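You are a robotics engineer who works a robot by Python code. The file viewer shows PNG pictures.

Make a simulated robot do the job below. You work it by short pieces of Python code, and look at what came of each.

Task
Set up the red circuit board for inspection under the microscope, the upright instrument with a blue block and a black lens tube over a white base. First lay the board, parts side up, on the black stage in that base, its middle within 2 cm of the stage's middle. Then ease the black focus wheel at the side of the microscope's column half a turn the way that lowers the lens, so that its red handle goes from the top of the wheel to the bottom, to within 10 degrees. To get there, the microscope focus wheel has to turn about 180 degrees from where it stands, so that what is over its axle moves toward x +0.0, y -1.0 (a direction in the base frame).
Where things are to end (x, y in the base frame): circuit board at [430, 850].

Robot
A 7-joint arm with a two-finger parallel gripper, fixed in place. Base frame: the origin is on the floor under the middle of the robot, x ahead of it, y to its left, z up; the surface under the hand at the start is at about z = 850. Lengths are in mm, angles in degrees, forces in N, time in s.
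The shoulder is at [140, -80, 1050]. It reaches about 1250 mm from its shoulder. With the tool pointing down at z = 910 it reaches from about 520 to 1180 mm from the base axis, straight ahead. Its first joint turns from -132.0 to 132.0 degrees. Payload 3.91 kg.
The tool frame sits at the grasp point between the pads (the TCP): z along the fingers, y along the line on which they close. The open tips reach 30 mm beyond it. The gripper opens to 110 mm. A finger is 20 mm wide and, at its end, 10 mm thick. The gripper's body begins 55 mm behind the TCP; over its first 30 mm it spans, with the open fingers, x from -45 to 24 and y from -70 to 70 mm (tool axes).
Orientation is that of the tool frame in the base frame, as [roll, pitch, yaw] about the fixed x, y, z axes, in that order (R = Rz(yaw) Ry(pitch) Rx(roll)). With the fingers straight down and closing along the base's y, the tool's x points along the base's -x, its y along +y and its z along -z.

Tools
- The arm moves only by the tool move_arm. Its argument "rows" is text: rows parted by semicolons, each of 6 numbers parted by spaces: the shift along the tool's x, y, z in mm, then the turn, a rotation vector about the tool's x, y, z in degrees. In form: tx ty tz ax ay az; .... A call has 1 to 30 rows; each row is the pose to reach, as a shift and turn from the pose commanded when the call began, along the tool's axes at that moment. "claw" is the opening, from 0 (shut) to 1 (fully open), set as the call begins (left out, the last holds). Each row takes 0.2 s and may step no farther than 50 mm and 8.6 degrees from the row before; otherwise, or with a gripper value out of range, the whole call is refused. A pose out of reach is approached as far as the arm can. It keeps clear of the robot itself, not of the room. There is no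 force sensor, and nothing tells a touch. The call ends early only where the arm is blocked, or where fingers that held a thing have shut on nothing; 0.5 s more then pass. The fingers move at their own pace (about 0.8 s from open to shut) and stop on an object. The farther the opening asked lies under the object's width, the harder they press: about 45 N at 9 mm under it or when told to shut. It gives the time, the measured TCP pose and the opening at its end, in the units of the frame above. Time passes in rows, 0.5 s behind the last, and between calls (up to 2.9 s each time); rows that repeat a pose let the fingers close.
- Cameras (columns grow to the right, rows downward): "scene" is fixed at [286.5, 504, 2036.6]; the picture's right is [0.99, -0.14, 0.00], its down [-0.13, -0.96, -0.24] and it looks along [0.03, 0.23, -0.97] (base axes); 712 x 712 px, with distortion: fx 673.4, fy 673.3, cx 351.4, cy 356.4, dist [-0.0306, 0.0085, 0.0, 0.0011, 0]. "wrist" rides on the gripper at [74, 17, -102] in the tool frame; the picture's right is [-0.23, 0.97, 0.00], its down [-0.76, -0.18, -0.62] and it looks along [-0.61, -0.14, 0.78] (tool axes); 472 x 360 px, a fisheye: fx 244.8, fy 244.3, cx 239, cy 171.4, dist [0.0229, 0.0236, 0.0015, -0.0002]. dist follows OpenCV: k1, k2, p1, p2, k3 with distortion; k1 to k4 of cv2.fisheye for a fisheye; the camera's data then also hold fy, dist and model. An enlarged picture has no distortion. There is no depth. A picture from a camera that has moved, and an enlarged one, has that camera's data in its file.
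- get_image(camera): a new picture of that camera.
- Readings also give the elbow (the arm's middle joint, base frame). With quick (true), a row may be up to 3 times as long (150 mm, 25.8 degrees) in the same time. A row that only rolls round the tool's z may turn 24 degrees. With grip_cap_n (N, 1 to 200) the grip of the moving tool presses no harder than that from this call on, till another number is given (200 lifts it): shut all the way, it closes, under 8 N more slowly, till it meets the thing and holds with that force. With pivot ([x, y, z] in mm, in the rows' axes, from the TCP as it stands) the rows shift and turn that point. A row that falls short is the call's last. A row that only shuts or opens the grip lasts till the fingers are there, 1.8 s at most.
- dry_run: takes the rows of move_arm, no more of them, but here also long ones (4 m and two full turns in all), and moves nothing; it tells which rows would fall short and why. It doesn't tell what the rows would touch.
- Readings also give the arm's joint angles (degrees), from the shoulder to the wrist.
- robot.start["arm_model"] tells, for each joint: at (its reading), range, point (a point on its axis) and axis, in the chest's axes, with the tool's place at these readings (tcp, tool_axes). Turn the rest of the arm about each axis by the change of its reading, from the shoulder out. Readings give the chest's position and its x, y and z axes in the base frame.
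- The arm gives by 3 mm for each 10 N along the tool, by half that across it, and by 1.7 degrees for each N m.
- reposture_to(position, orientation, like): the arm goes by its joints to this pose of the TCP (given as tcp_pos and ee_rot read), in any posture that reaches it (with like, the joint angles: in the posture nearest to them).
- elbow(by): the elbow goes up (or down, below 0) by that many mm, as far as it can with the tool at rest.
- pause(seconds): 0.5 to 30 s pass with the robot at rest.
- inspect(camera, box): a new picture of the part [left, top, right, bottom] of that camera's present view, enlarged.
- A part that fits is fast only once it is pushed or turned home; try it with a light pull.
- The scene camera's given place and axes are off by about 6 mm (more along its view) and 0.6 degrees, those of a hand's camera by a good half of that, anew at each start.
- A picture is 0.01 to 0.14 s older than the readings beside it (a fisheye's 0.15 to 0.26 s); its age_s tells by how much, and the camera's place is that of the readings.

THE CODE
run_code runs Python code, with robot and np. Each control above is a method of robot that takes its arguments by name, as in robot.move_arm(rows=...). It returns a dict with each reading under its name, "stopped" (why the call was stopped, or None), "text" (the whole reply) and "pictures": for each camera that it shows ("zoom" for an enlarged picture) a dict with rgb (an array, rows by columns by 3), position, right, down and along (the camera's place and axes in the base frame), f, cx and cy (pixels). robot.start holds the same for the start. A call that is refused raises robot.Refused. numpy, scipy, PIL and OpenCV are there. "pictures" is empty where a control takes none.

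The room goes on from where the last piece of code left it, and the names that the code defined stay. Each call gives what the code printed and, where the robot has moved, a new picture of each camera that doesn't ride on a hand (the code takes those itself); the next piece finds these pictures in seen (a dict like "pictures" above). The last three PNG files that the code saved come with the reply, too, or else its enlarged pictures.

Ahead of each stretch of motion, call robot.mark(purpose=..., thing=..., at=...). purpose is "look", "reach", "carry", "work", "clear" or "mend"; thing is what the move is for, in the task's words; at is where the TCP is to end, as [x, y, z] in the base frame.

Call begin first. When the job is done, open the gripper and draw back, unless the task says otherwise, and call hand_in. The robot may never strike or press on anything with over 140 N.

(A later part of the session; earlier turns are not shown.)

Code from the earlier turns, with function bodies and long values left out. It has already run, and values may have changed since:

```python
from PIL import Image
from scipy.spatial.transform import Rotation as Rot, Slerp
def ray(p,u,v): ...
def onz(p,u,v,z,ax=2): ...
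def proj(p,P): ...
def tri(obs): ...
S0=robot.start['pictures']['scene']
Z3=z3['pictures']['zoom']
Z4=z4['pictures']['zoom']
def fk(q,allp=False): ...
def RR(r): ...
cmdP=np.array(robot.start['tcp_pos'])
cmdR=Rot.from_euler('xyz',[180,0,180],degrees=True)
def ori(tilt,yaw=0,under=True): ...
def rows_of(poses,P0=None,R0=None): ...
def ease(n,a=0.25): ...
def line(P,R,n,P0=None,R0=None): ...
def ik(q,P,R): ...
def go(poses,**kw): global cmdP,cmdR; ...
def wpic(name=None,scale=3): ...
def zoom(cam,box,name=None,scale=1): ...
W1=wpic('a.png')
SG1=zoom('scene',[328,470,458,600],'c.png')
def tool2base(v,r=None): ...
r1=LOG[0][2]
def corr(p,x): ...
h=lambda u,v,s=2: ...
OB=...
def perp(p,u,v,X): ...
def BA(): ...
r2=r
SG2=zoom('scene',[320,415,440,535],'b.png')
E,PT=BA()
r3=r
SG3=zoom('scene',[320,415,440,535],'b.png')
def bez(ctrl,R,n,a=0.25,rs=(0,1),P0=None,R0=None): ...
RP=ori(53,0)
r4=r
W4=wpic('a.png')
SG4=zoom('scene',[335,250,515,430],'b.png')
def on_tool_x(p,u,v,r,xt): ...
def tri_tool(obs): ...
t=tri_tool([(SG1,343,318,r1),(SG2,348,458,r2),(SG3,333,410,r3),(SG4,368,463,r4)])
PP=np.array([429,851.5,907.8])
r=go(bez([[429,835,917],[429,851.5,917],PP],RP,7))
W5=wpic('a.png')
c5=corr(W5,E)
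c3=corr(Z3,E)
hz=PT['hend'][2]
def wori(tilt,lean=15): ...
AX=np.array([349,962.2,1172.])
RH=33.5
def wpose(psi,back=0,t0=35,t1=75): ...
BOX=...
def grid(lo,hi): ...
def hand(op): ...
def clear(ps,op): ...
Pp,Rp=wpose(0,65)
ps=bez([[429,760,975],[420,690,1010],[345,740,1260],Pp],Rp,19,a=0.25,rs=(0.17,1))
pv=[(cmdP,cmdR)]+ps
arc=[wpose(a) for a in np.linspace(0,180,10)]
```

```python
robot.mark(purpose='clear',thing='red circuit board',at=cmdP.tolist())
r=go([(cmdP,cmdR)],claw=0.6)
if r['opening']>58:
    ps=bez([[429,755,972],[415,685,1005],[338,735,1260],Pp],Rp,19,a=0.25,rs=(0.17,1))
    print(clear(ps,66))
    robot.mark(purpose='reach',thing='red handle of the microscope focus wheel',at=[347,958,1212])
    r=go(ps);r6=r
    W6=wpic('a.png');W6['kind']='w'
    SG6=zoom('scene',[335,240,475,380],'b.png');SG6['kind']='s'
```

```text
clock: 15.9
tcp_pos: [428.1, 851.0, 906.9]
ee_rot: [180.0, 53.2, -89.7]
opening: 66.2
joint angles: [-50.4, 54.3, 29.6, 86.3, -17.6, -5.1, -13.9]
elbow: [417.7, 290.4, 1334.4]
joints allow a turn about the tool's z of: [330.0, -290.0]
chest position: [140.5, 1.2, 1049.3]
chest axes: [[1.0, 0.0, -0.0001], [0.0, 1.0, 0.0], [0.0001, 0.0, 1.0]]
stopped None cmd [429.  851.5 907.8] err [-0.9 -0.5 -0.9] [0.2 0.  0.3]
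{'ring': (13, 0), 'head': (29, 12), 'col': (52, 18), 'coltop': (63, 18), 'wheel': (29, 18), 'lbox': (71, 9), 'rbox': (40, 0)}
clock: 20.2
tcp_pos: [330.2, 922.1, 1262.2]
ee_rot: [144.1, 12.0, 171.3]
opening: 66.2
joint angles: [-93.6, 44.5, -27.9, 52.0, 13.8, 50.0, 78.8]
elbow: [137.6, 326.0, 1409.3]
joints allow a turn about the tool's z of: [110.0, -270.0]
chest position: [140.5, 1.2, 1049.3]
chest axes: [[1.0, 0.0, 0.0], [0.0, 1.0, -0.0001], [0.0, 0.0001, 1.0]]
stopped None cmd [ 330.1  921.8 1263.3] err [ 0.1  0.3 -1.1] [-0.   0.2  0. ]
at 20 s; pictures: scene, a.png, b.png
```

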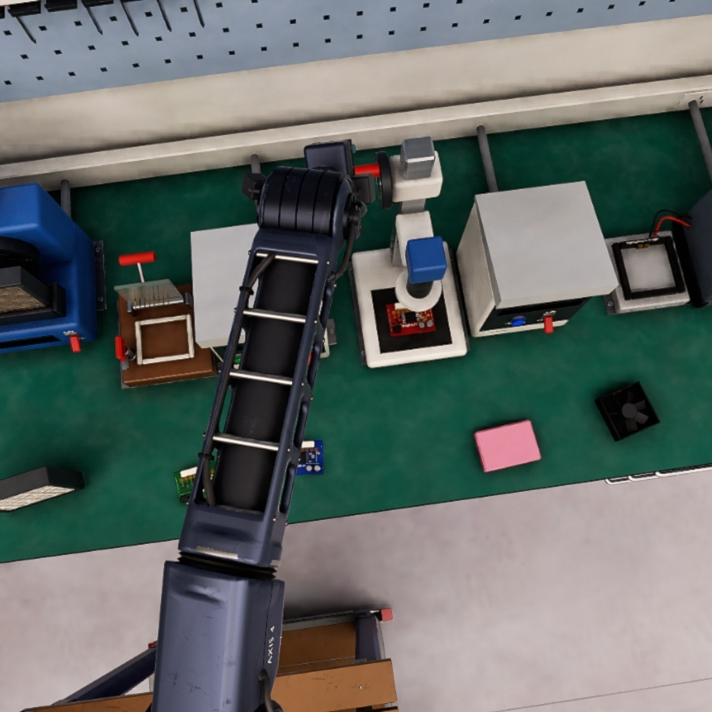

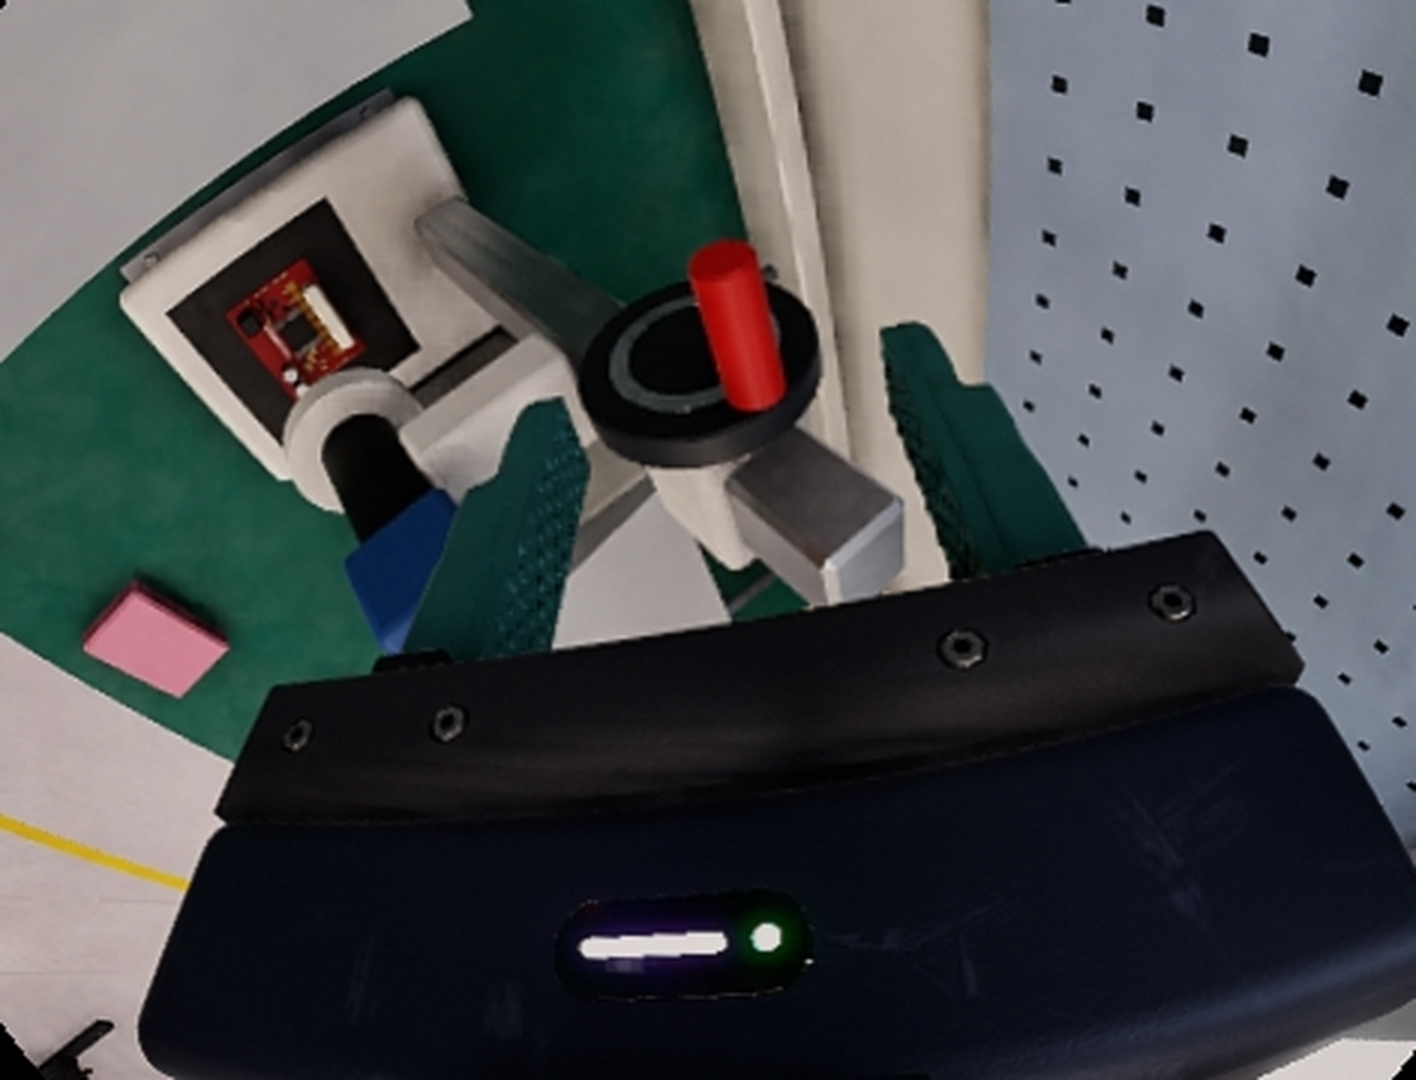

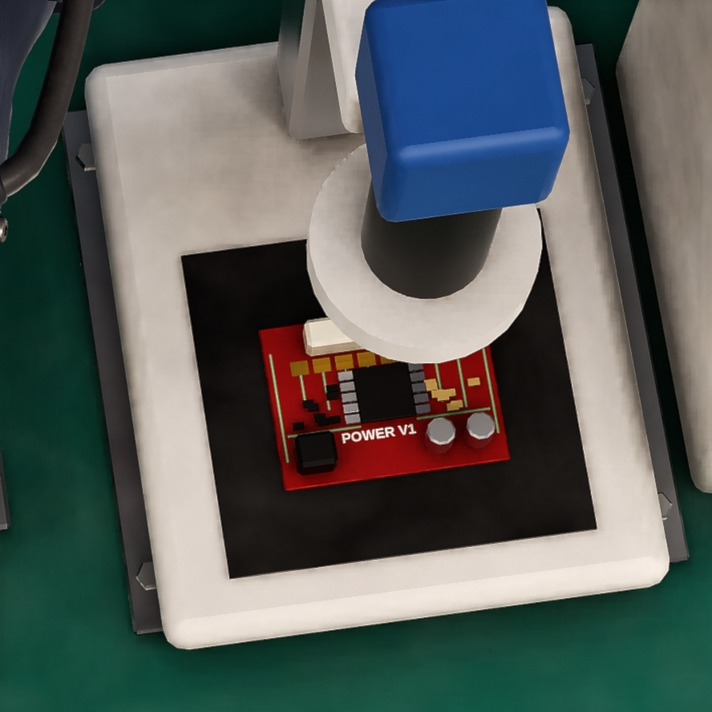

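```python
D1=zoom('wrist',[185,68,285,168],'a.png',2);D1['kind']='w'
Image.fromarray((255*(D1['rgb']/255.)**0.55).astype(np.uint8)).resize((944,944),Image.LANCZOS).save('a.png')
D2=zoom('wrist',[45,55,155,165],'b.png',2);D2['kind']='w'
c=corr(SG6,E);print('board centre',(onz(c,259,330,879.4)+onz(c,510,459,879.4))/2,'stage',(onz(c,181,256,877.8)+onz(c,597,528,877.8))/2)
```

```text
board centre [427.5 846.4 879.4] stage [429.  848.  877.8]
at 20 s; pictures: a.png, b.png
```

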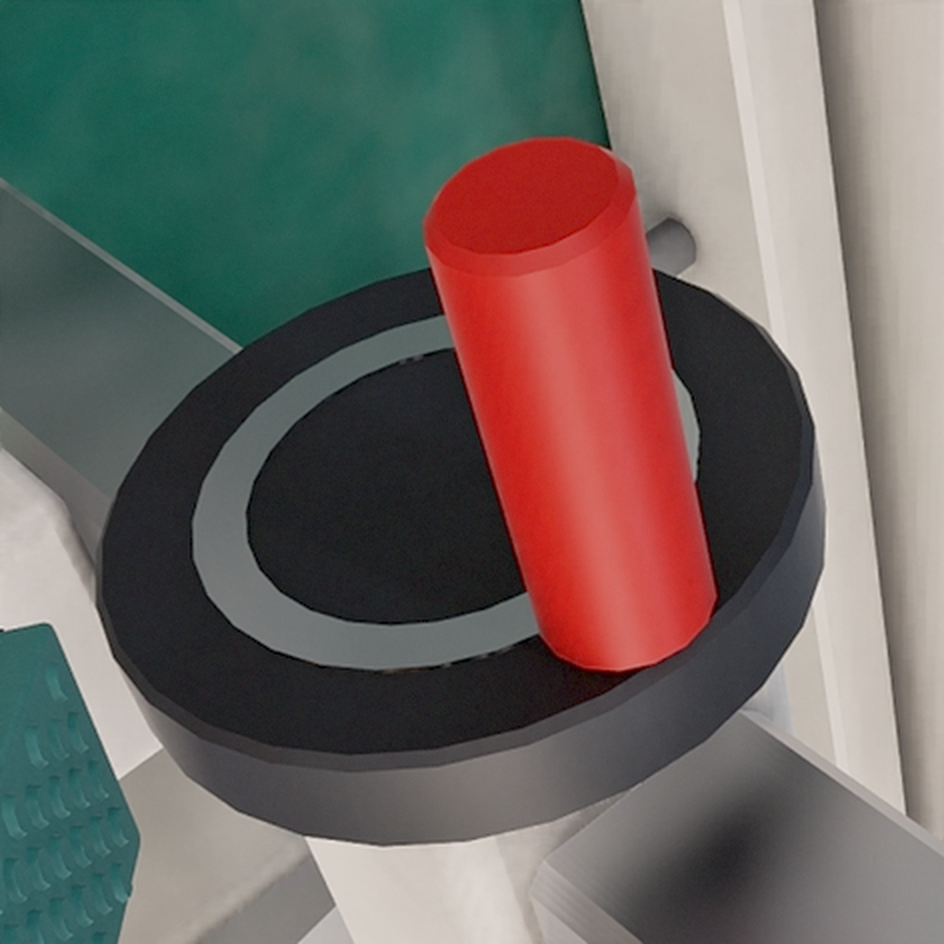

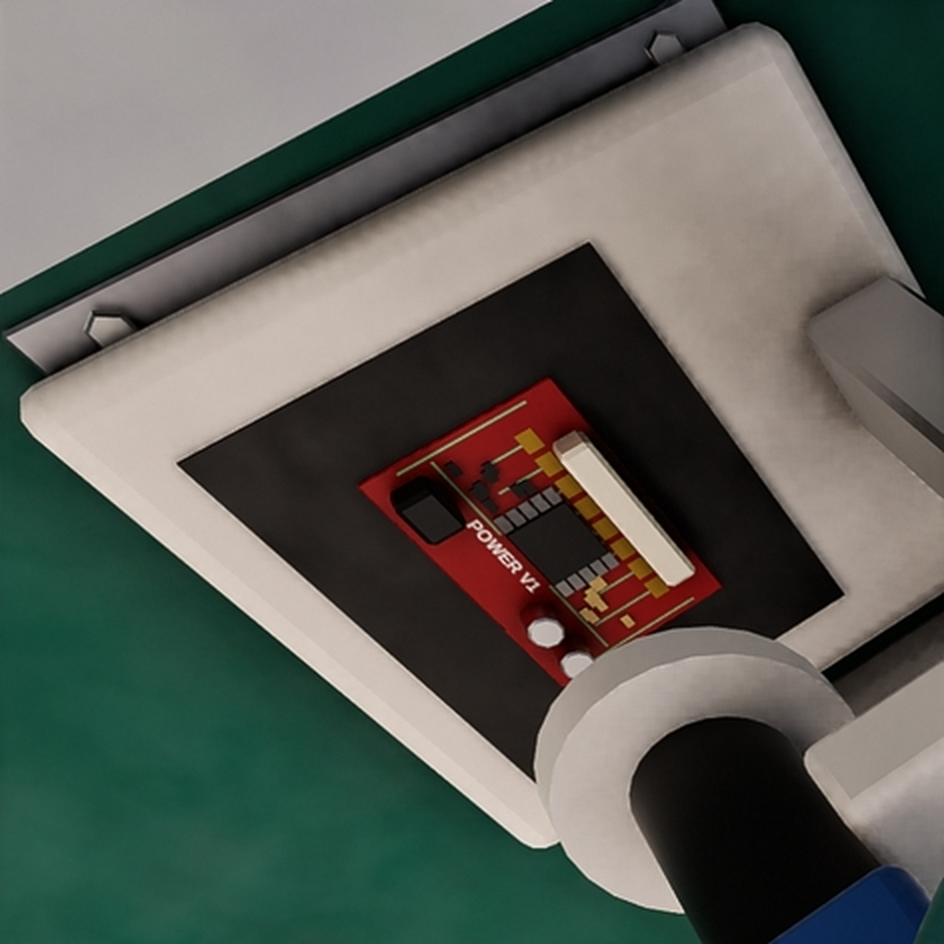

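```python
OB['s_fl'].append((D2,*h(177,464)));OB['s_bl'].append((D2,*h(590,243)));OB['s_br'].append((D2,*h(845,594)))
OB['hend'].append((D1,*h(527,196)))
E,PT=BA()
def circ(P):
    P=np.array(P);A=np.c_[2*P,np.ones(len(P))];s=np.linalg.lstsq(A,(P**2).sum(1),rcond=None)[0];R=np.sqrt(s[2]+s[:2]@s[:2]);return s[:2],round(R,1),round(float(np.std(np.linalg.norm(P-s[:2],axis=1))),2)
d1=corr(D1,E);c3=corr(Z3,E)
print(tri([(c3,57,293),(d1,*h(527,196))]))
xf=onz(c3,262,268,PT['hend'][2])[0];print('face',xf)
ringo=[(440,316),(370,335),(300,372),(240,424),(203,485),(193,540),(207,591),(255,640),(320,665),(400,670),(480,658),(535,637),(700,440),(690,395)]
ringi=[(450,349),(380,365),(310,400),(265,450),(247,510),(262,565),(310,605),(390,624),(460,617),(522,593)]
rim=[(425,268),(330,297),(240,350),(160,423),(110,513),(100,590),(125,660),(200,732),(300,768),(400,768),(520,742),(640,690),(740,610),(800,520),(815,430),(795,370),(740,310),(660,270)]
hb=[(543,638),(560,657),(585,668),(620,671),(655,665),(685,648),(708,625),(717,598)]
for nm,L in (('ringo',ringo),('ringi',ringi),('rim',rim),('hb',hb)):
    print(nm,circ([onz(d1,*h(*p),xf+(1.5 if nm=='rim' else 0),0)[1:] for p in L]))
he=[(436,225),(455,245),(495,254),(550,246),(595,222),(618,185),(612,155),(570,138),(520,140),(470,163),(442,195)]
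print('hend',circ([onz(d1,*h(*p),PT['hend'][0],0)[1:] for p in he]))
print('box corner',tri([(corr(S0,E),310,217),(corr(W6,E),*h(472,17,3))]))
```

```text
cost 22.97933239258572 [-1.49, -1.28, 2.28, 0.29, -0.54, -0.06, -1.52, 0.05, -2.41, -0.01, 0.01, 0.02]
b_bl [280.1 631.8 851.7] [0.4 0.6 0.7]
b_br [359.3 635.9 852.4] [0.4 0.6 0.7]
b_fr [362.3 576.7 852.2] [0.4 0.6 0.7]
b_fl [283.3 572.4 851.9] [0.4 0.6 0.7]
cap1 [338.2 585.2 864.8] [0.4 0.6 0.6]
cap2 [352.1 585.7 865.1] [0.4 0.6 0.6]
s_fl [364.1 790.5 877.9] [0.4 0.7 0.7]
s_fr [493.8 790.4 878.6] [0.6 0.8 1. ]
s_bl [363.9 909.8 877.9] [0.5 0.8 0.9]
s_br [493.3 909.9 878.5] [0.7 0.9 1.4]
hend [ 329.5  965.9 1206.4] [1.2 1.1 1.7]
cL [295.5 624.6 864.4] [0.5 0.7 1. ]
cR [344.2 626.8 864.8] [0.5 0.7 1. ]
(array([ 329.4,  965.7, 1207.2]), [0.6, 0.6])
face 377.10055483819554
ringo (array([ 966.5, 1175.1]), np.float64(27.9), 0.16)
ringi (array([ 966.5, 1174.7]), np.float64(21.7), 0.48)
rim (array([ 966.6, 1175. ]), np.float64(39.4), 0.34)
hb (array([ 966.9, 1205.8]), np.float64(8.9), 0.07)
hend (array([ 966.5, 1207.1]), np.float64(7.6), 0.1)
box corner (array([ 274.8,  973.2, 1076.3]), [1.3, 1.3])
at 20 s; pictures: none, as the robot has not moved
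```

```python
AX=np.array([350,966.3,1176.0]);RH=31.0
P,R=wpose(0)
robot.mark(purpose='reach',thing='red handle of the microscope focus wheel',at=P.tolist())
r=go(line(P,R,6),claw=0.36)
r=go([(P,R)],claw=0.0,grip_cap_n=14);r7=r
W7=wpic('a.png');W7['kind']='w'
def gam(p,name,s=2): Image.fromarray((255*(p['rgb']/255.)**0.55).astype(np.uint8)).resize((p['rgb'].shape[1]*s,p['rgb'].shape[0]*s),Image.LANCZOS).save(name)
F1=zoom('wrist',[165,90,315,240]);F1['kind']='w';gam(F1,'b.png')
```

```text
clock: 21.7
tcp_pos: [348.6, 960.5, 1212.6]
ee_rot: [144.4, 12.1, 171.2]
opening: 41.1
joint angles: [-90.4, 51.2, -26.5, 44.7, 14.8, 50.3, 79.1]
elbow: [160.2, 368.5, 1355.0]
joints allow a turn about the tool's z of: [100.0, -270.0]
chest position: [140.5, 1.2, 1049.3]
chest axes: [[1.0, 0.0, 0.0], [0.0, 1.0, 0.0], [0.0, 0.0, 1.0]]
stopped None cmd [ 347.9  961.9 1213.3] err [ 0.7 -1.4 -0.7] [-0.3  0.2 -0.1]
clock: 23.9
tcp_pos: [347.9, 960.0, 1212.6]
ee_rot: [144.2, 12.2, 171.3]
opening: 17.6
joint angles: [-90.5, 51.1, -26.5, 45.1, 14.8, 49.9, 78.9]
elbow: [157.7, 362.7, 1357.9]
joints allow a turn about the tool's z of: [100.0, -270.0]
chest position: [140.5, 1.1, 1049.3]
chest axes: [[1.0, 0.0, 0.0], [0.0, 1.0, 0.0], [0.0, 0.0, 1.0]]
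stopped None cmd [ 347.9  961.9 1213.3] err [-0.  -1.9 -0.7] [-0.1  0.1  0. ]
at 24 s; pictures: scene, a.png, b.png
```

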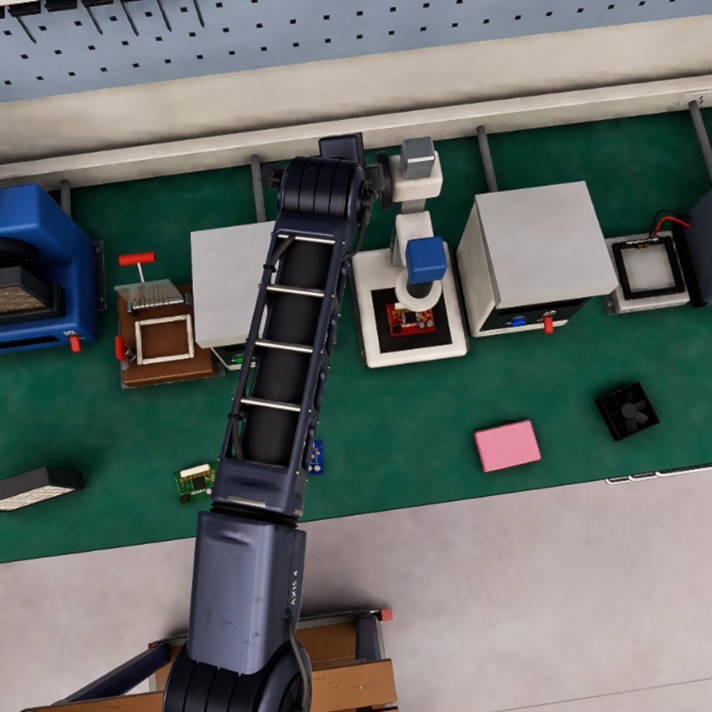

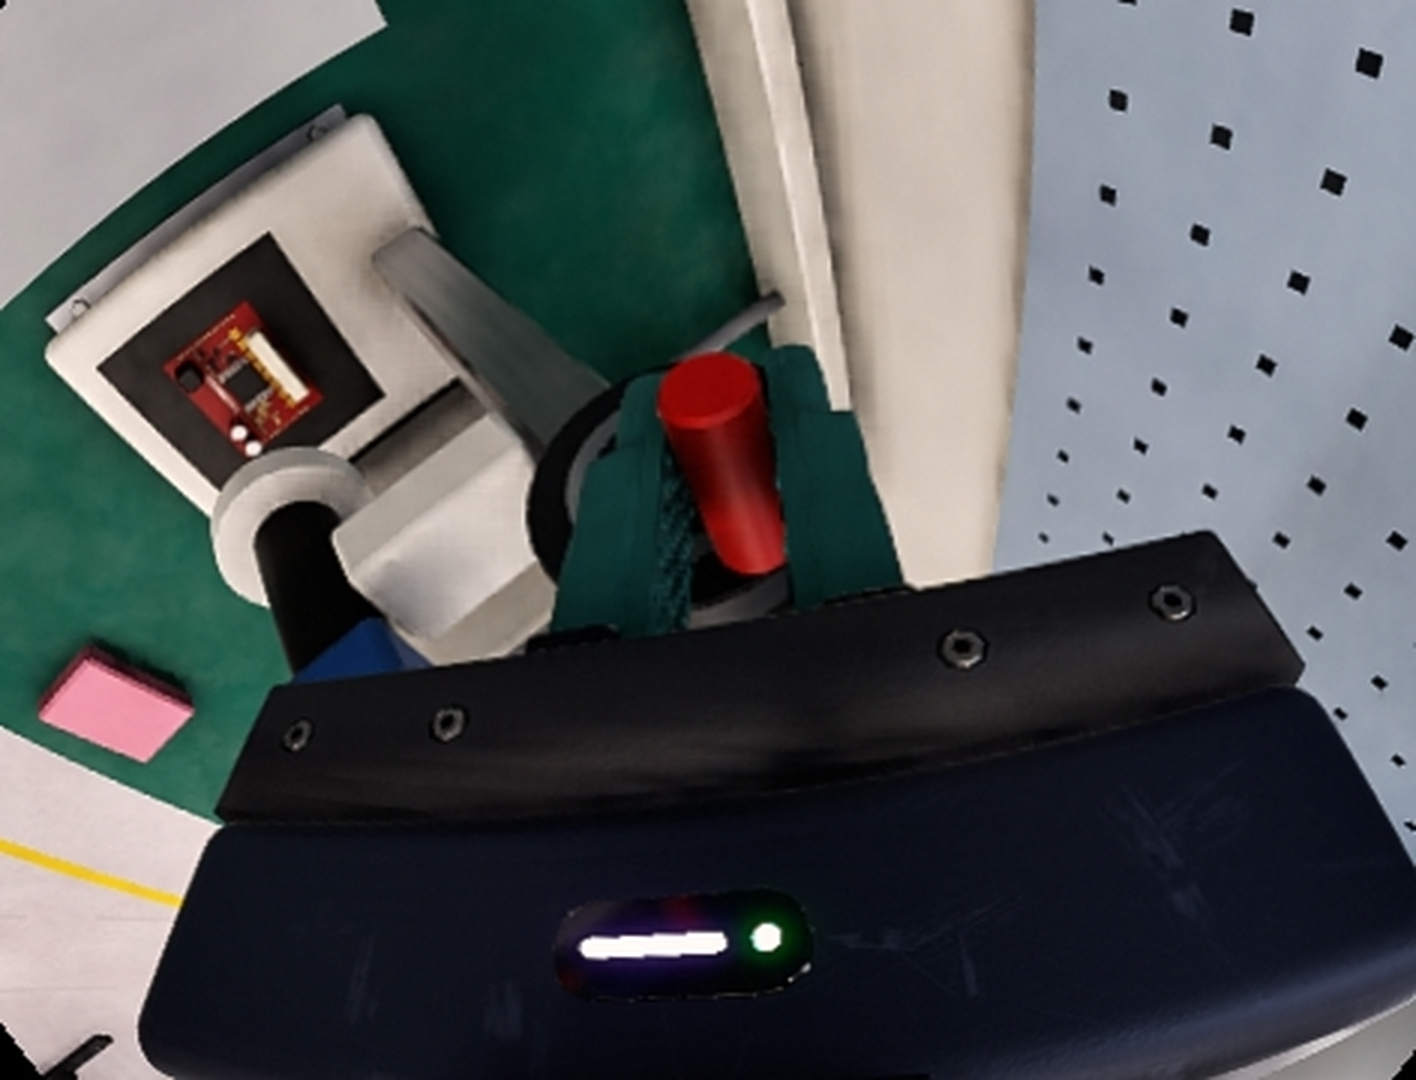

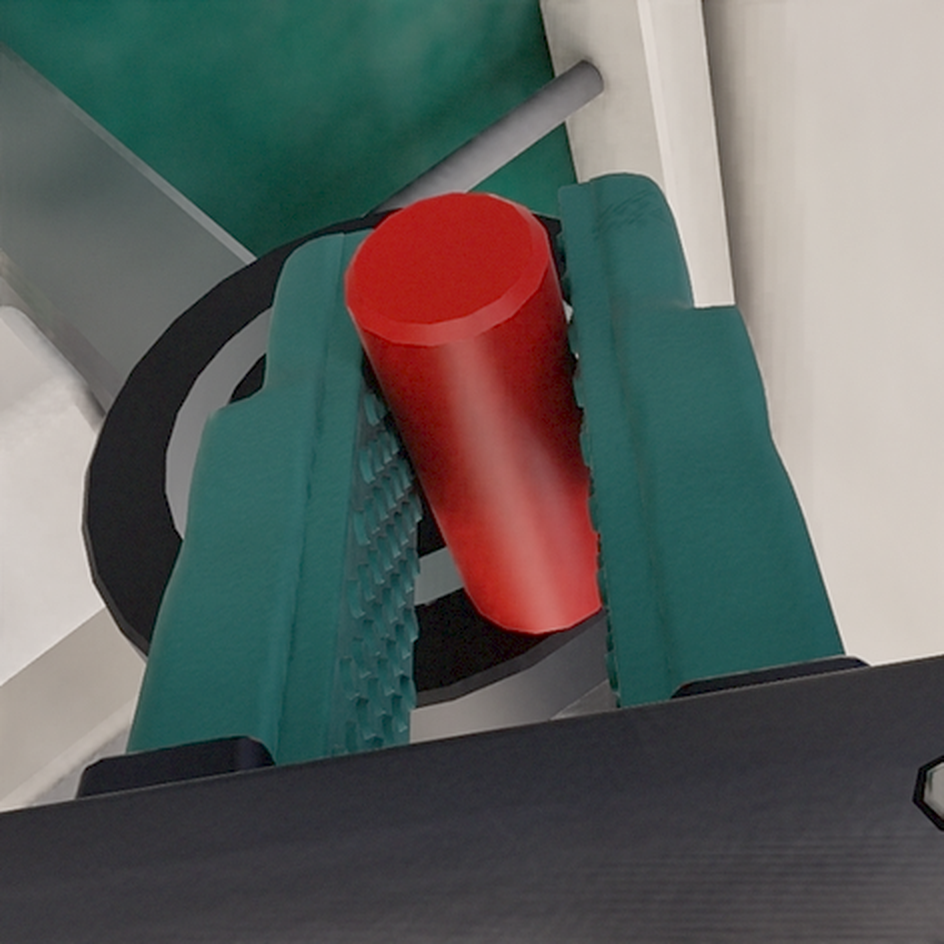

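```python
f1=corr(F1,E)
print('hend',onz(f1,*h(445,258),329.5,0))
print('rim',circ([onz(f1,*h(*p),xf+1.5,0)[1:] for p in [(380,212),(300,237),(220,283),(150,347),(100,430),(84,510),(92,580),(125,635),(425,704),(490,685),(550,655)]]))
print('hb',circ([onz(f1,*h(*p),xf,0)[1:] for p in [(468,594),(482,615),(505,628),(540,633),(572,626),(598,610)]]))
print('ringo',circ([onz(f1,*h(*p),xf,0)[1:] for p in [(270,308),(215,355),(178,412),(165,470),(170,515),(182,538),(420,604),(460,589)]]))
arc=[wpose(a) for a in 120*ease(20,0.2)]
print(clear([wpose(a) for a in np.linspace(0,185,12)],20));print(robot.dry_run(rows=rows_of([wpose(a) for a in np.linspace(8,185,24)]))['text'])
```

```text
hend [ 329.5  967.  1206.6]
rim (array([ 967.2, 1175. ]), np.float64(39.4), 0.14)
hb (array([ 967.4, 1205.4]), np.float64(8.9), 0.03)
ringo (array([ 967. , 1174.8]), np.float64(27.7), 0.07)
{'ring': (72, 11), 'head': (26, 11), 'col': (27, 11), 'coltop': (42, 0), 'wheel': (10, 11), 'lbox': (28, 11), 'rbox': (167, 11)}
every row is in reach
at 24 s; pictures: scene
```

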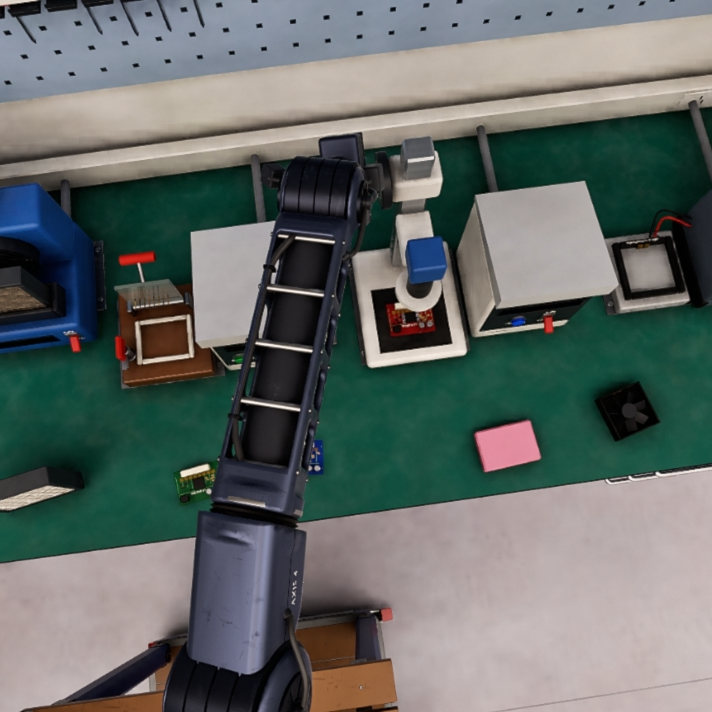

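```python
RH=30.7
robot.mark(purpose='work',thing='microscope focus wheel',at=wpose(180)[0].tolist())
r=go([wpose(a) for a in 120*ease(20,0.15)]);r8=r
W8=wpic('a.png');W8['kind']='w'
F2=zoom('wrist',[190,80,350,240]);F2['kind']='w';gam(F2,'b.png')
SG8=zoom('scene',[270,120,470,320],'c.png');SG8['kind']='s'
```

```text
clock: 28.3
tcp_pos: [347.6, 932.3, 1165.3]
ee_rot: [117.4, 7.1, 166.5]
opening: 17.7
joint angles: [-88.8, 40.9, -15.3, 75.5, 20.3, 2.2, 72.4]
elbow: [159.5, 305.0, 1426.9]
joints allow a turn about the tool's z of: [150.0, -330.0]
chest position: [140.6, 1.1, 1049.3]
chest axes: [[1.0, 0.0, -0.0001], [0.0, 1.0, 0.0], [0.0001, 0.0, 1.0]]
stopped None cmd [ 347.9  932.9 1164.3] err [-0.3 -0.6  1. ] [ 0.1 -0.1 -0.2]
at 28 s; pictures: scene, a.png, b.png, c.png
```

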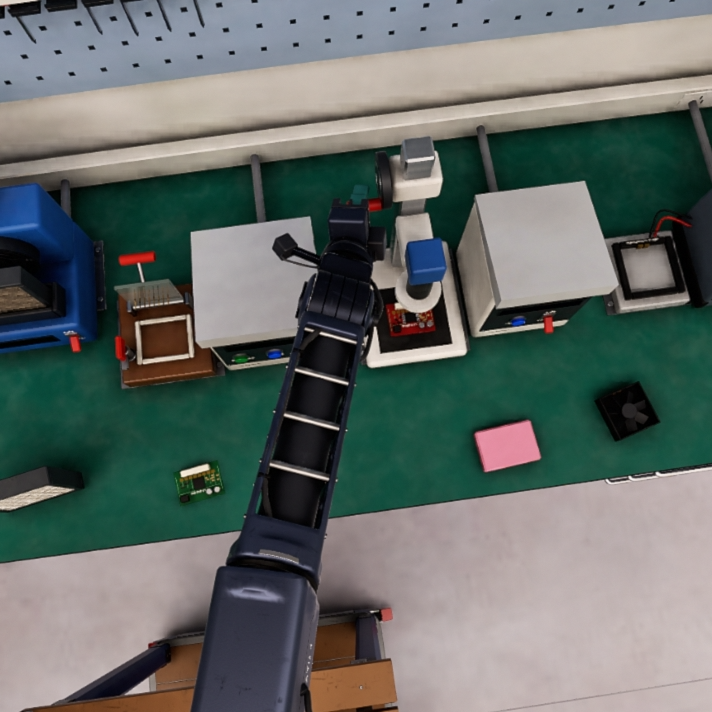

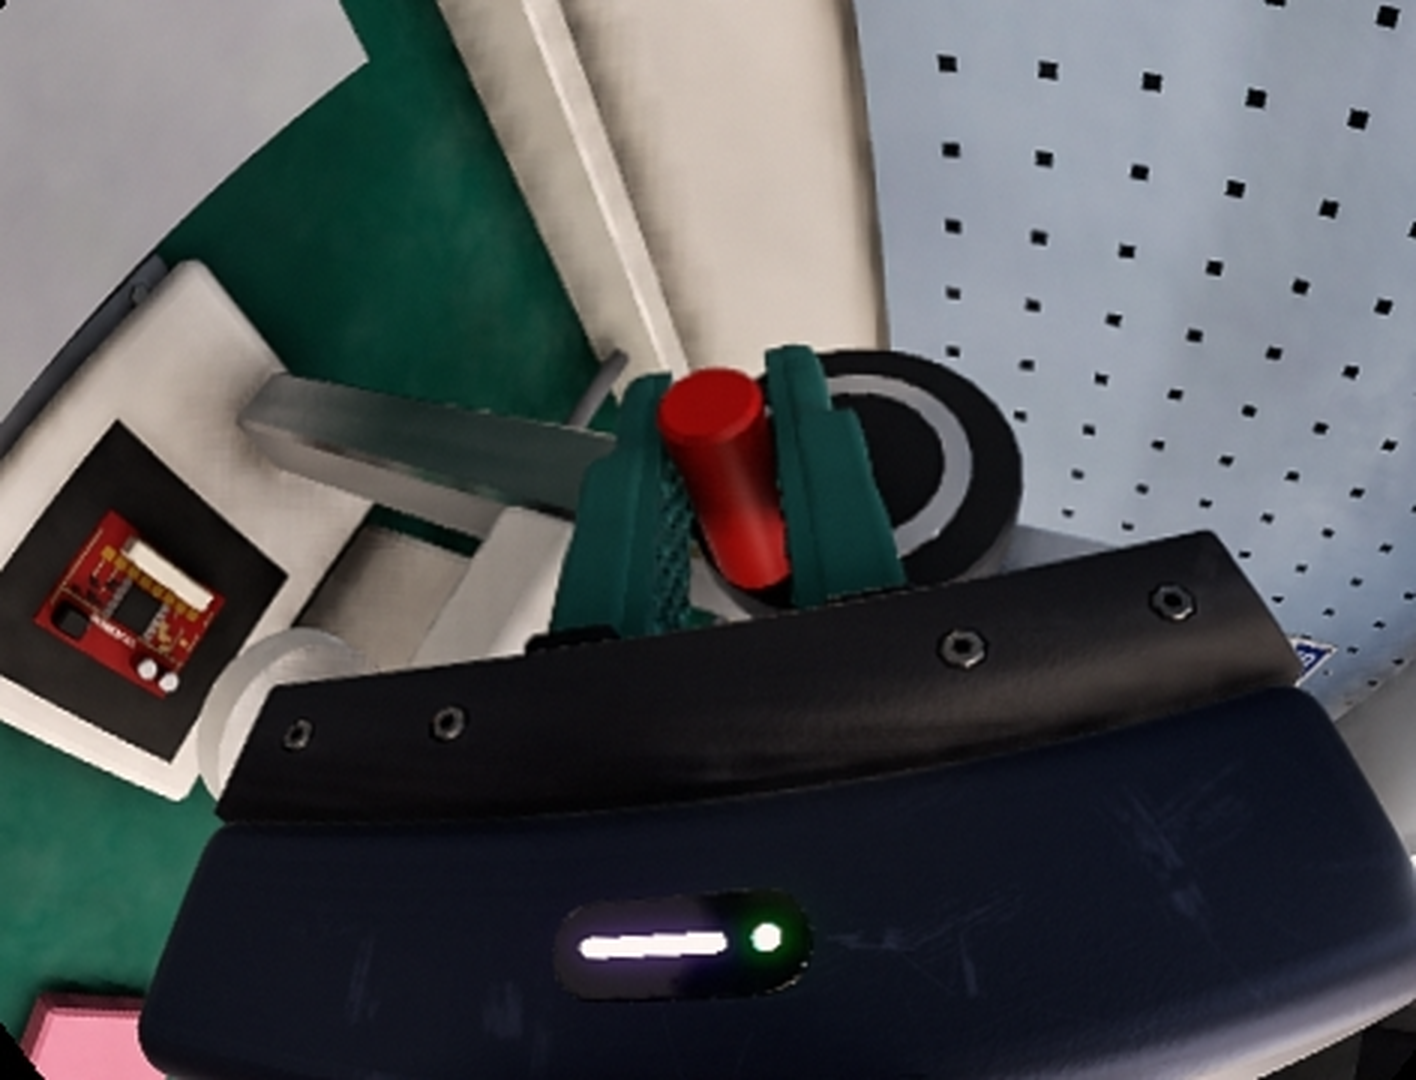

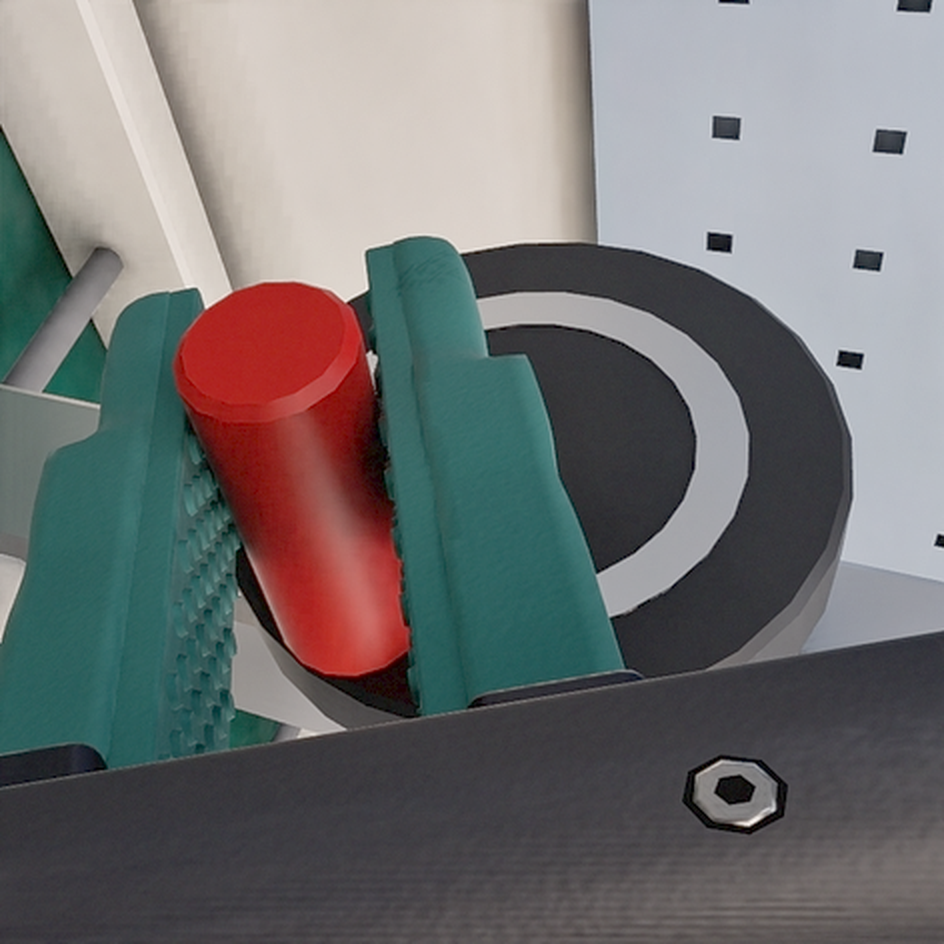

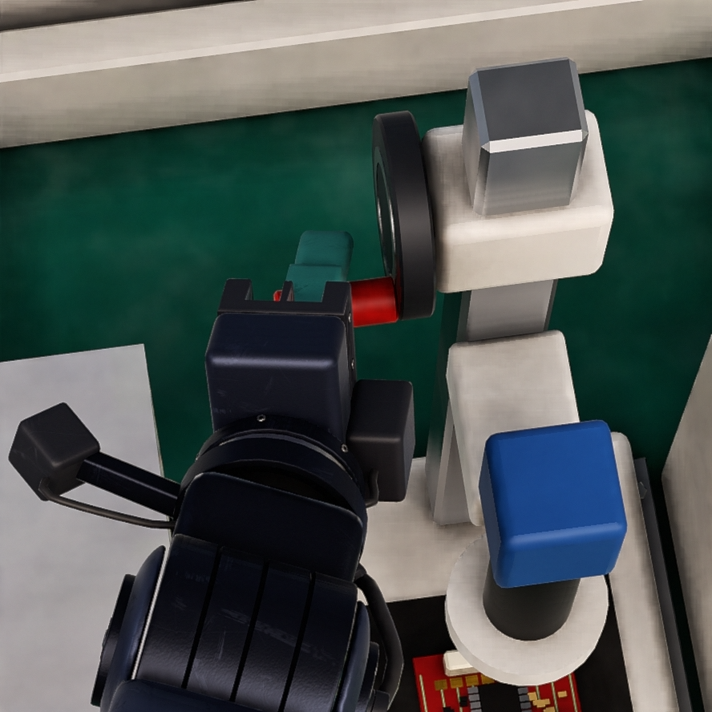

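```python
def wang(p,ring,hb,he):
    c=corr(p,E)
    a=circ([onz(c,*h(*q),xf,0)[1:] for q in ring]);b=circ([onz(c,*h(*q),xf,0)[1:] for q in hb]);e=onz(c,*h(*he),329.5,0)
    f=lambda d:(round(float(np.degrees(np.arctan2(-d[0],d[1]))%360),1),round(float(np.linalg.norm(d)),1))
    print(a,b,e,'angle',f(b[0]-a[0]),f(e[1:]-a[0]))
wang(F2,[(480,297),(560,292),(620,303),(690,337),(735,390),(750,445),(742,500),(712,552),(660,597),(612,617)],[(286,645),(305,665),(330,675),(360,675),(385,667),(406,653)],(267,343))
print(tool2base([0,0,8],r8))
print('blue now',onz(corr(SG8,E),554,480,848,1))
```

```text
(array([ 966.3, 1174.7]), np.float64(27.6), 0.13) (array([ 938.2, 1163.7]), np.float64(9.0), 0.02) [ 329.5  937.  1164.9] angle (111.3, 30.2) (108.3, 30.9)
[ 349.7  939.1 1161.6]
blue now [ 426.   848.  1172.2]
at 28 s; pictures: none, as the robot has not moved
```

```python
AX2=np.array([349.2,966.2,1174.8])
def wpose2(psi):
    th=61.67+(psi-111)/69*(76-61.67);R=wori(th)
    s=5-0.8*9*np.radians((psi-111)-(th-61.67))
    Hc=AX2+30.5*np.array([0,-np.sin(np.radians(psi)),np.cos(np.radians(psi))])
    P=Hc-s*np.array([0,np.sin(np.radians(th)),-np.cos(np.radians(th))]);P[0]=347.9
    return P,R
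d0=cmdP-wpose2(111)[0];print(d0)
es=ease(12,0.2)
ps=[(wpose2(111+68*e)[0]+d0*max(0,1-2*e),wpose2(111+68*e)[1]) for e in es]
print(clear(ps,20),ps[-1][0]);dr=robot.dry_run(rows=rows_of(ps))['text'];print(dr)
if 'every row' in dr:
    robot.mark(purpose='work',thing='microscope focus wheel',at=ps[-1][0].tolist())
    r=go(ps);r9=r
    W9=wpic('a.png');W9['kind']='w'
    F3=zoom('wrist',[200,80,370,250]);F3['kind']='w';gam(F3,'b.png')
    SG9=zoom('scene',[270,120,470,320],'c.png');SG9['kind']='s'
```

```text
[ 0.  -0.4 -1.9]
{'ring': (70, 11), 'head': (26, 11), 'col': (26, 11), 'coltop': (44, 11), 'wheel': (8, 11), 'lbox': (26, 10), 'rbox': (166, 10)} [ 347.9  967.4 1143.9]
every row is in reach
clock: 30.9
tcp_pos: [346.7, 965.5, 1143.4]
ee_rot: [103.8, 3.8, 165.3]
opening: 17.9
joint angles: [-81.2, 44.8, -2.3, 75.1, 16.4, -16.6, 73.2]
elbow: [204.7, 328.2, 1401.2]
joints allow a turn about the tool's z of: [240.0, -360.0]
chest position: [140.6, 1.0, 1049.3]
chest axes: [[1.0, 0.0, -0.0001], [0.0, 1.0, 0.0001], [0.0001, -0.0001, 1.0]]
stopped None cmd [ 347.9  967.4 1143.9] err [-1.2 -1.9 -0.5] [-0.1 -0.1 -0.1]
at 31 s; pictures: scene, a.png, b.png, c.png
```

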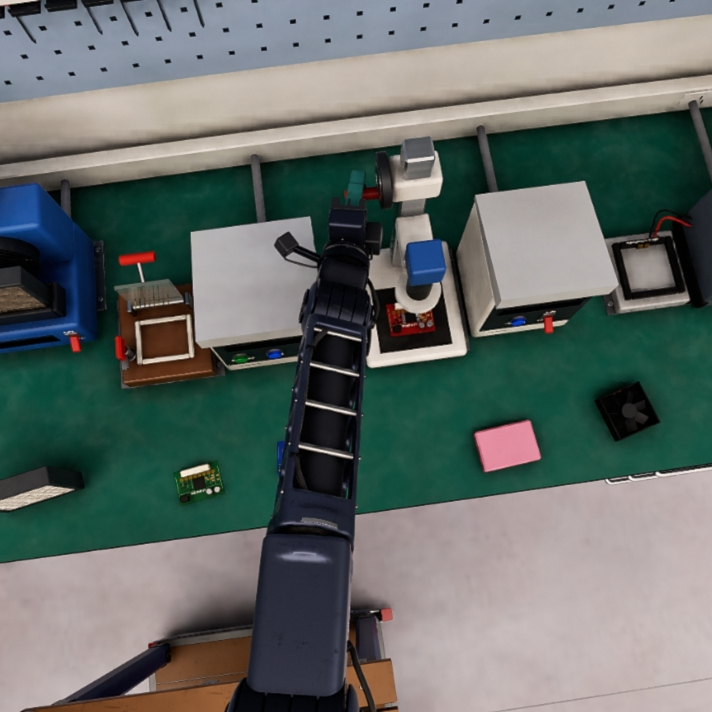

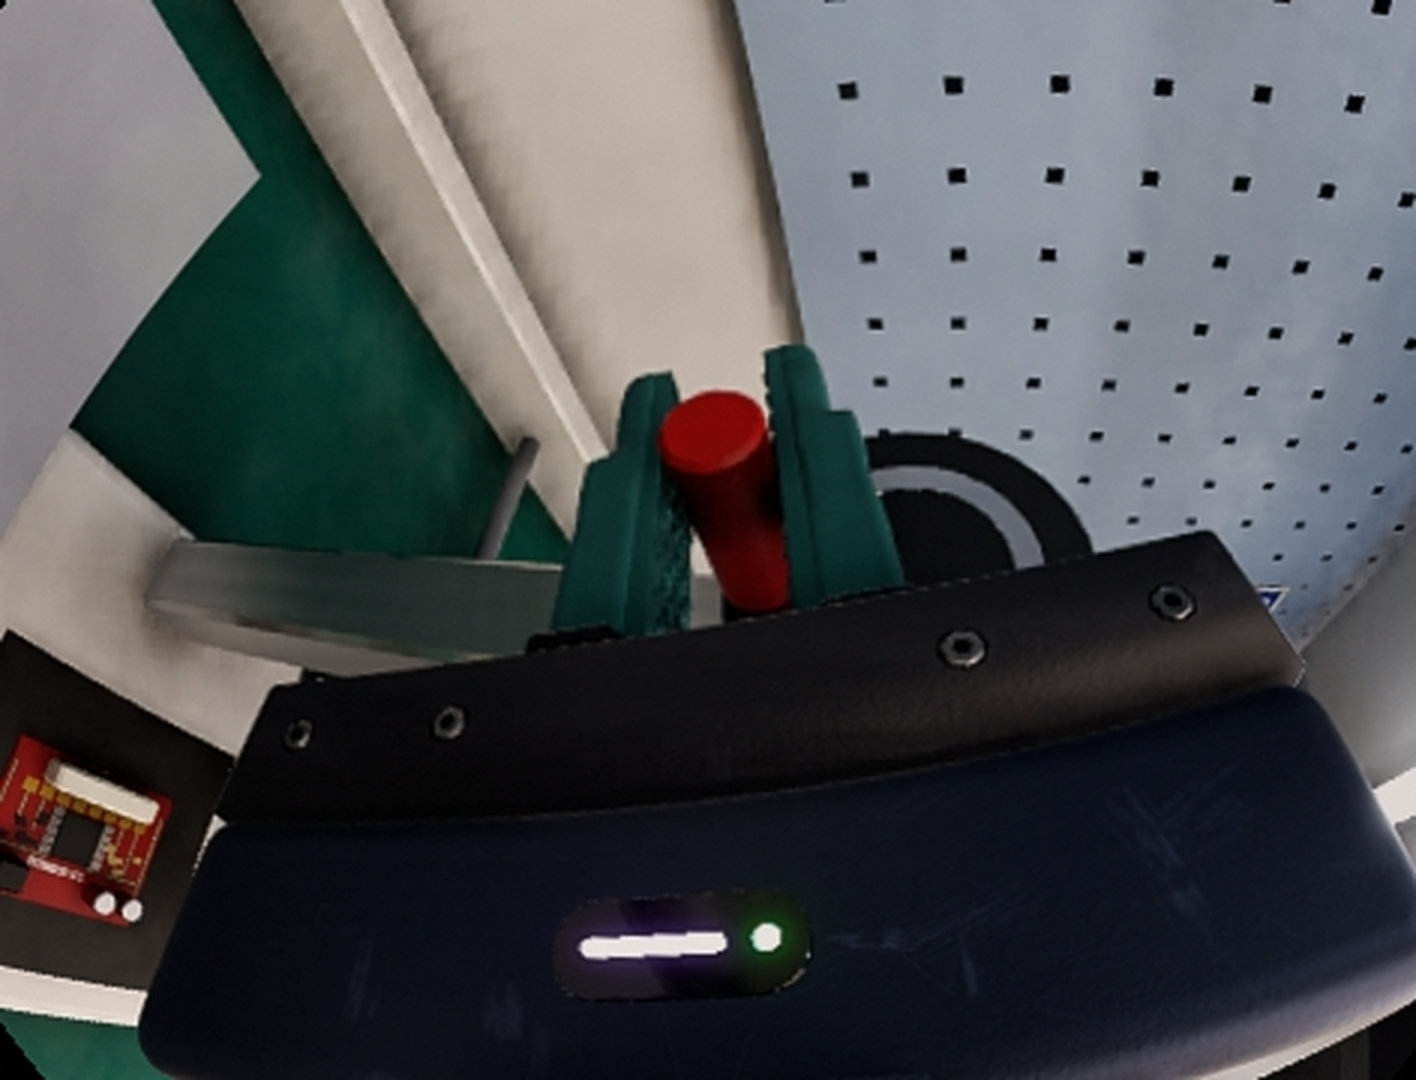

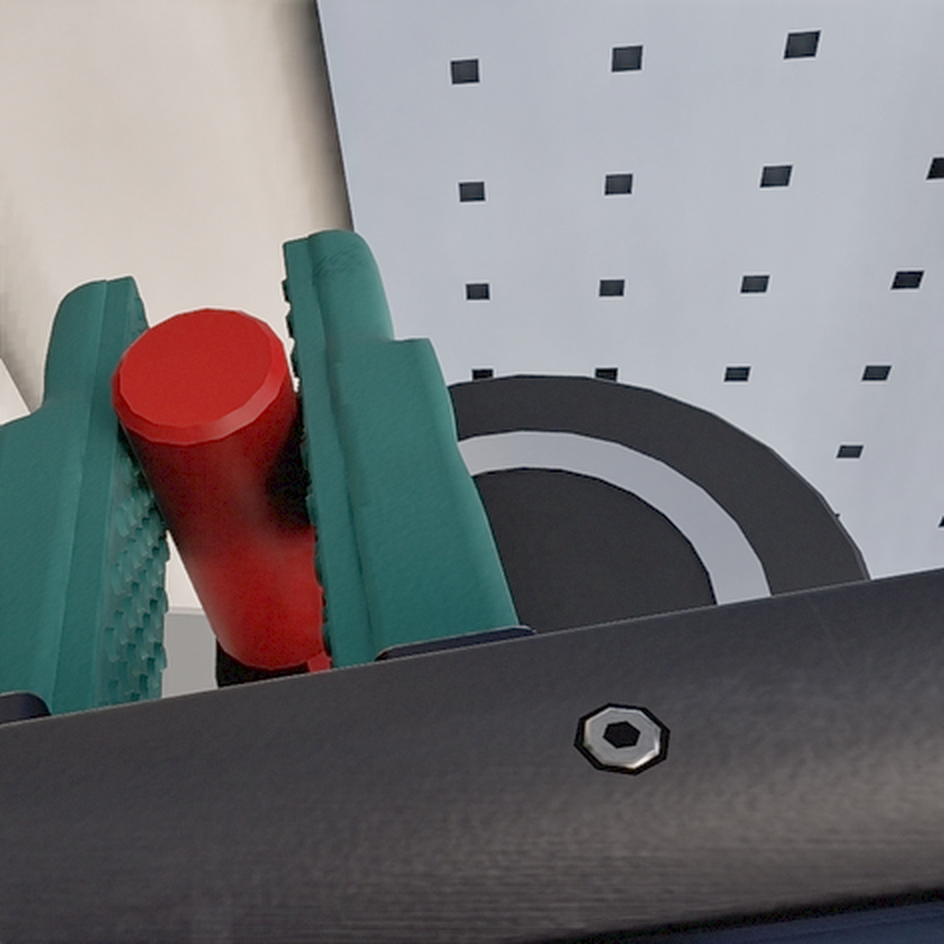

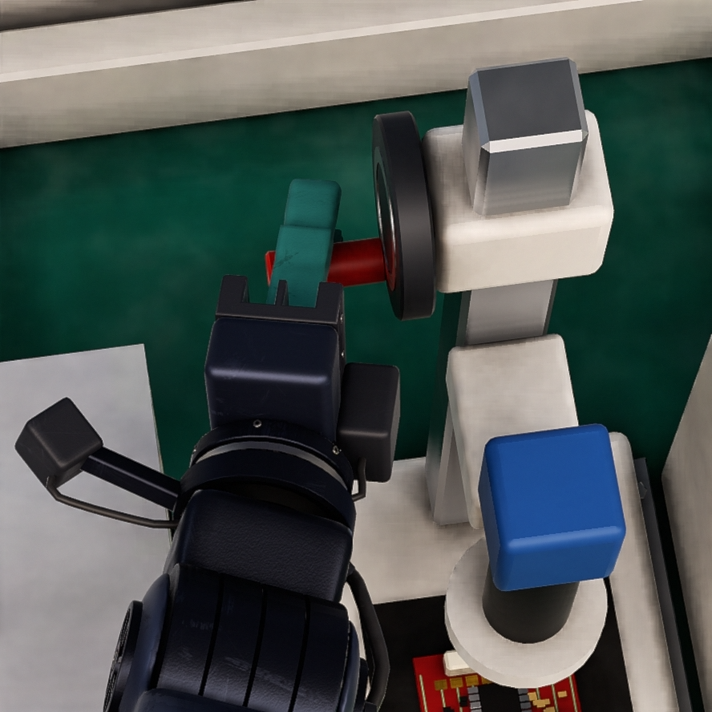

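```python
wang(F3,[(459,441),(490,433),(540,430),(590,435),(640,452),(690,481),(738,527),(760,565),(771,594)],[(219,643),(235,658),(255,666),(277,669),(303,665),(322,653)],(201,367))
c=corr(F3,E)
print('rim',circ([onz(c,*h(*p),xf+1.5,0)[1:] for p in [(450,385),(520,375),(600,379),(690,402),(760,443),(820,495),(858,548),(870,578)]]))
s9=corr(SG9,E)
for z in (1144,1145.5): print('scene',(onz(s9,357,241,z)+onz(s9,362,284,z))/2)
print('scene top',(onz(c3,150,241,1206)+onz(c3,160,322,1206))/2,'axle',(onz(s9,395,112,1175.3)+onz(s9,418,319,1175.3))/2)
```

```text
(array([ 968. , 1176.2]), np.float64(27.5), 0.11) (array([ 966.7, 1145.6]), np.float64(9.2), 0.08) [ 329.5  965.  1146.5] angle (177.4, 30.6) (174.2, 29.9)
rim (array([ 967.8, 1176.4]), np.float64(39.0), 0.12)
scene [ 366.9  964.1 1144. ]
scene [ 366.8  963.3 1145.5]
scene top [ 352.2  965.5 1206. ] axle [ 385.4  966.2 1175.3]
at 31 s; pictures: none, as the robot has not moved
```

```python
zt=cmdR.apply([0,0,1]);Pe=cmdP-140*zt+np.array([0,0,55])
ps=bez([cmdP-70*zt,cmdP-110*zt,Pe],cmdR,9,a=0.3)
print(clear(ps,60));dr=robot.dry_run(rows=rows_of(ps))['text'];print(dr)
if 'every row' in dr:
    robot.mark(purpose='clear',thing='microscope focus wheel',at=Pe.tolist())
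    r=go([(cmdP,cmdR)],claw=0.55)
    if r['opening']>45:
        r=go(ps);r10=r
        W10=wpic('a.png');W10['kind']='w'
        u,v=proj(corr(W10,E),[370,966.5,1168])[0]
        F4=zoom('wrist',[u-45,max(0,v-45),u+45,max(0,v-45)+90]);F4['kind']='w';gam(F4,'b.png')
        SG10=zoom('scene',[320,120,500,380],'c.png');SG10['kind']='s'
```

```text
{'ring': (71, 0), 'head': (27, 0), 'col': (28, 0), 'coltop': (45, 0), 'wheel': (11, 0), 'lbox': (25, 1), 'rbox': (167, 0)}
every row is in reach
clock: 32.1
tcp_pos: [345.9, 966.5, 1143.5]
ee_rot: [103.6, 3.7, 165.2]
opening: 60.2
joint angles: [-81.2, 44.9, -2.2, 74.9, 16.4, -16.8, 73.2]
elbow: [205.3, 330.4, 1398.6]
joints allow a turn about the tool's z of: [240.0, -360.0]
chest position: [140.5, 1.2, 1049.3]
chest axes: [[1.0, 0.0, 0.0], [0.0, 1.0, -0.0001], [0.0, 0.0001, 1.0]]
stopped None cmd [ 347.9  967.4 1143.9] err [-2.  -0.9 -0.4] [ 0.1 -0.1 -0.2]
clock: 34.4
tcp_pos: [310.2, 835.5, 1231.3]
ee_rot: [103.6, 3.7, 165.2]
opening: 60.2
joint angles: [-81.3, 27.3, -0.7, 95.2, 18.2, -19.8, 70.8]
elbow: [181.4, 203.3, 1508.5]
joints allow a turn about the tool's z of: [230.0, -360.0]
chest position: [140.5, 1.2, 1049.3]
chest axes: [[1.0, 0.0, 0.0], [0.0, 1.0, -0.0001], [0.0, 0.0001, 1.0]]
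stopped None cmd [ 311.7  836.3 1232.1] err [-1.5 -0.8 -0.8] [ 0.1 -0.1 -0.2]
at 34 s; pictures: scene, a.png, b.png, c.png
```

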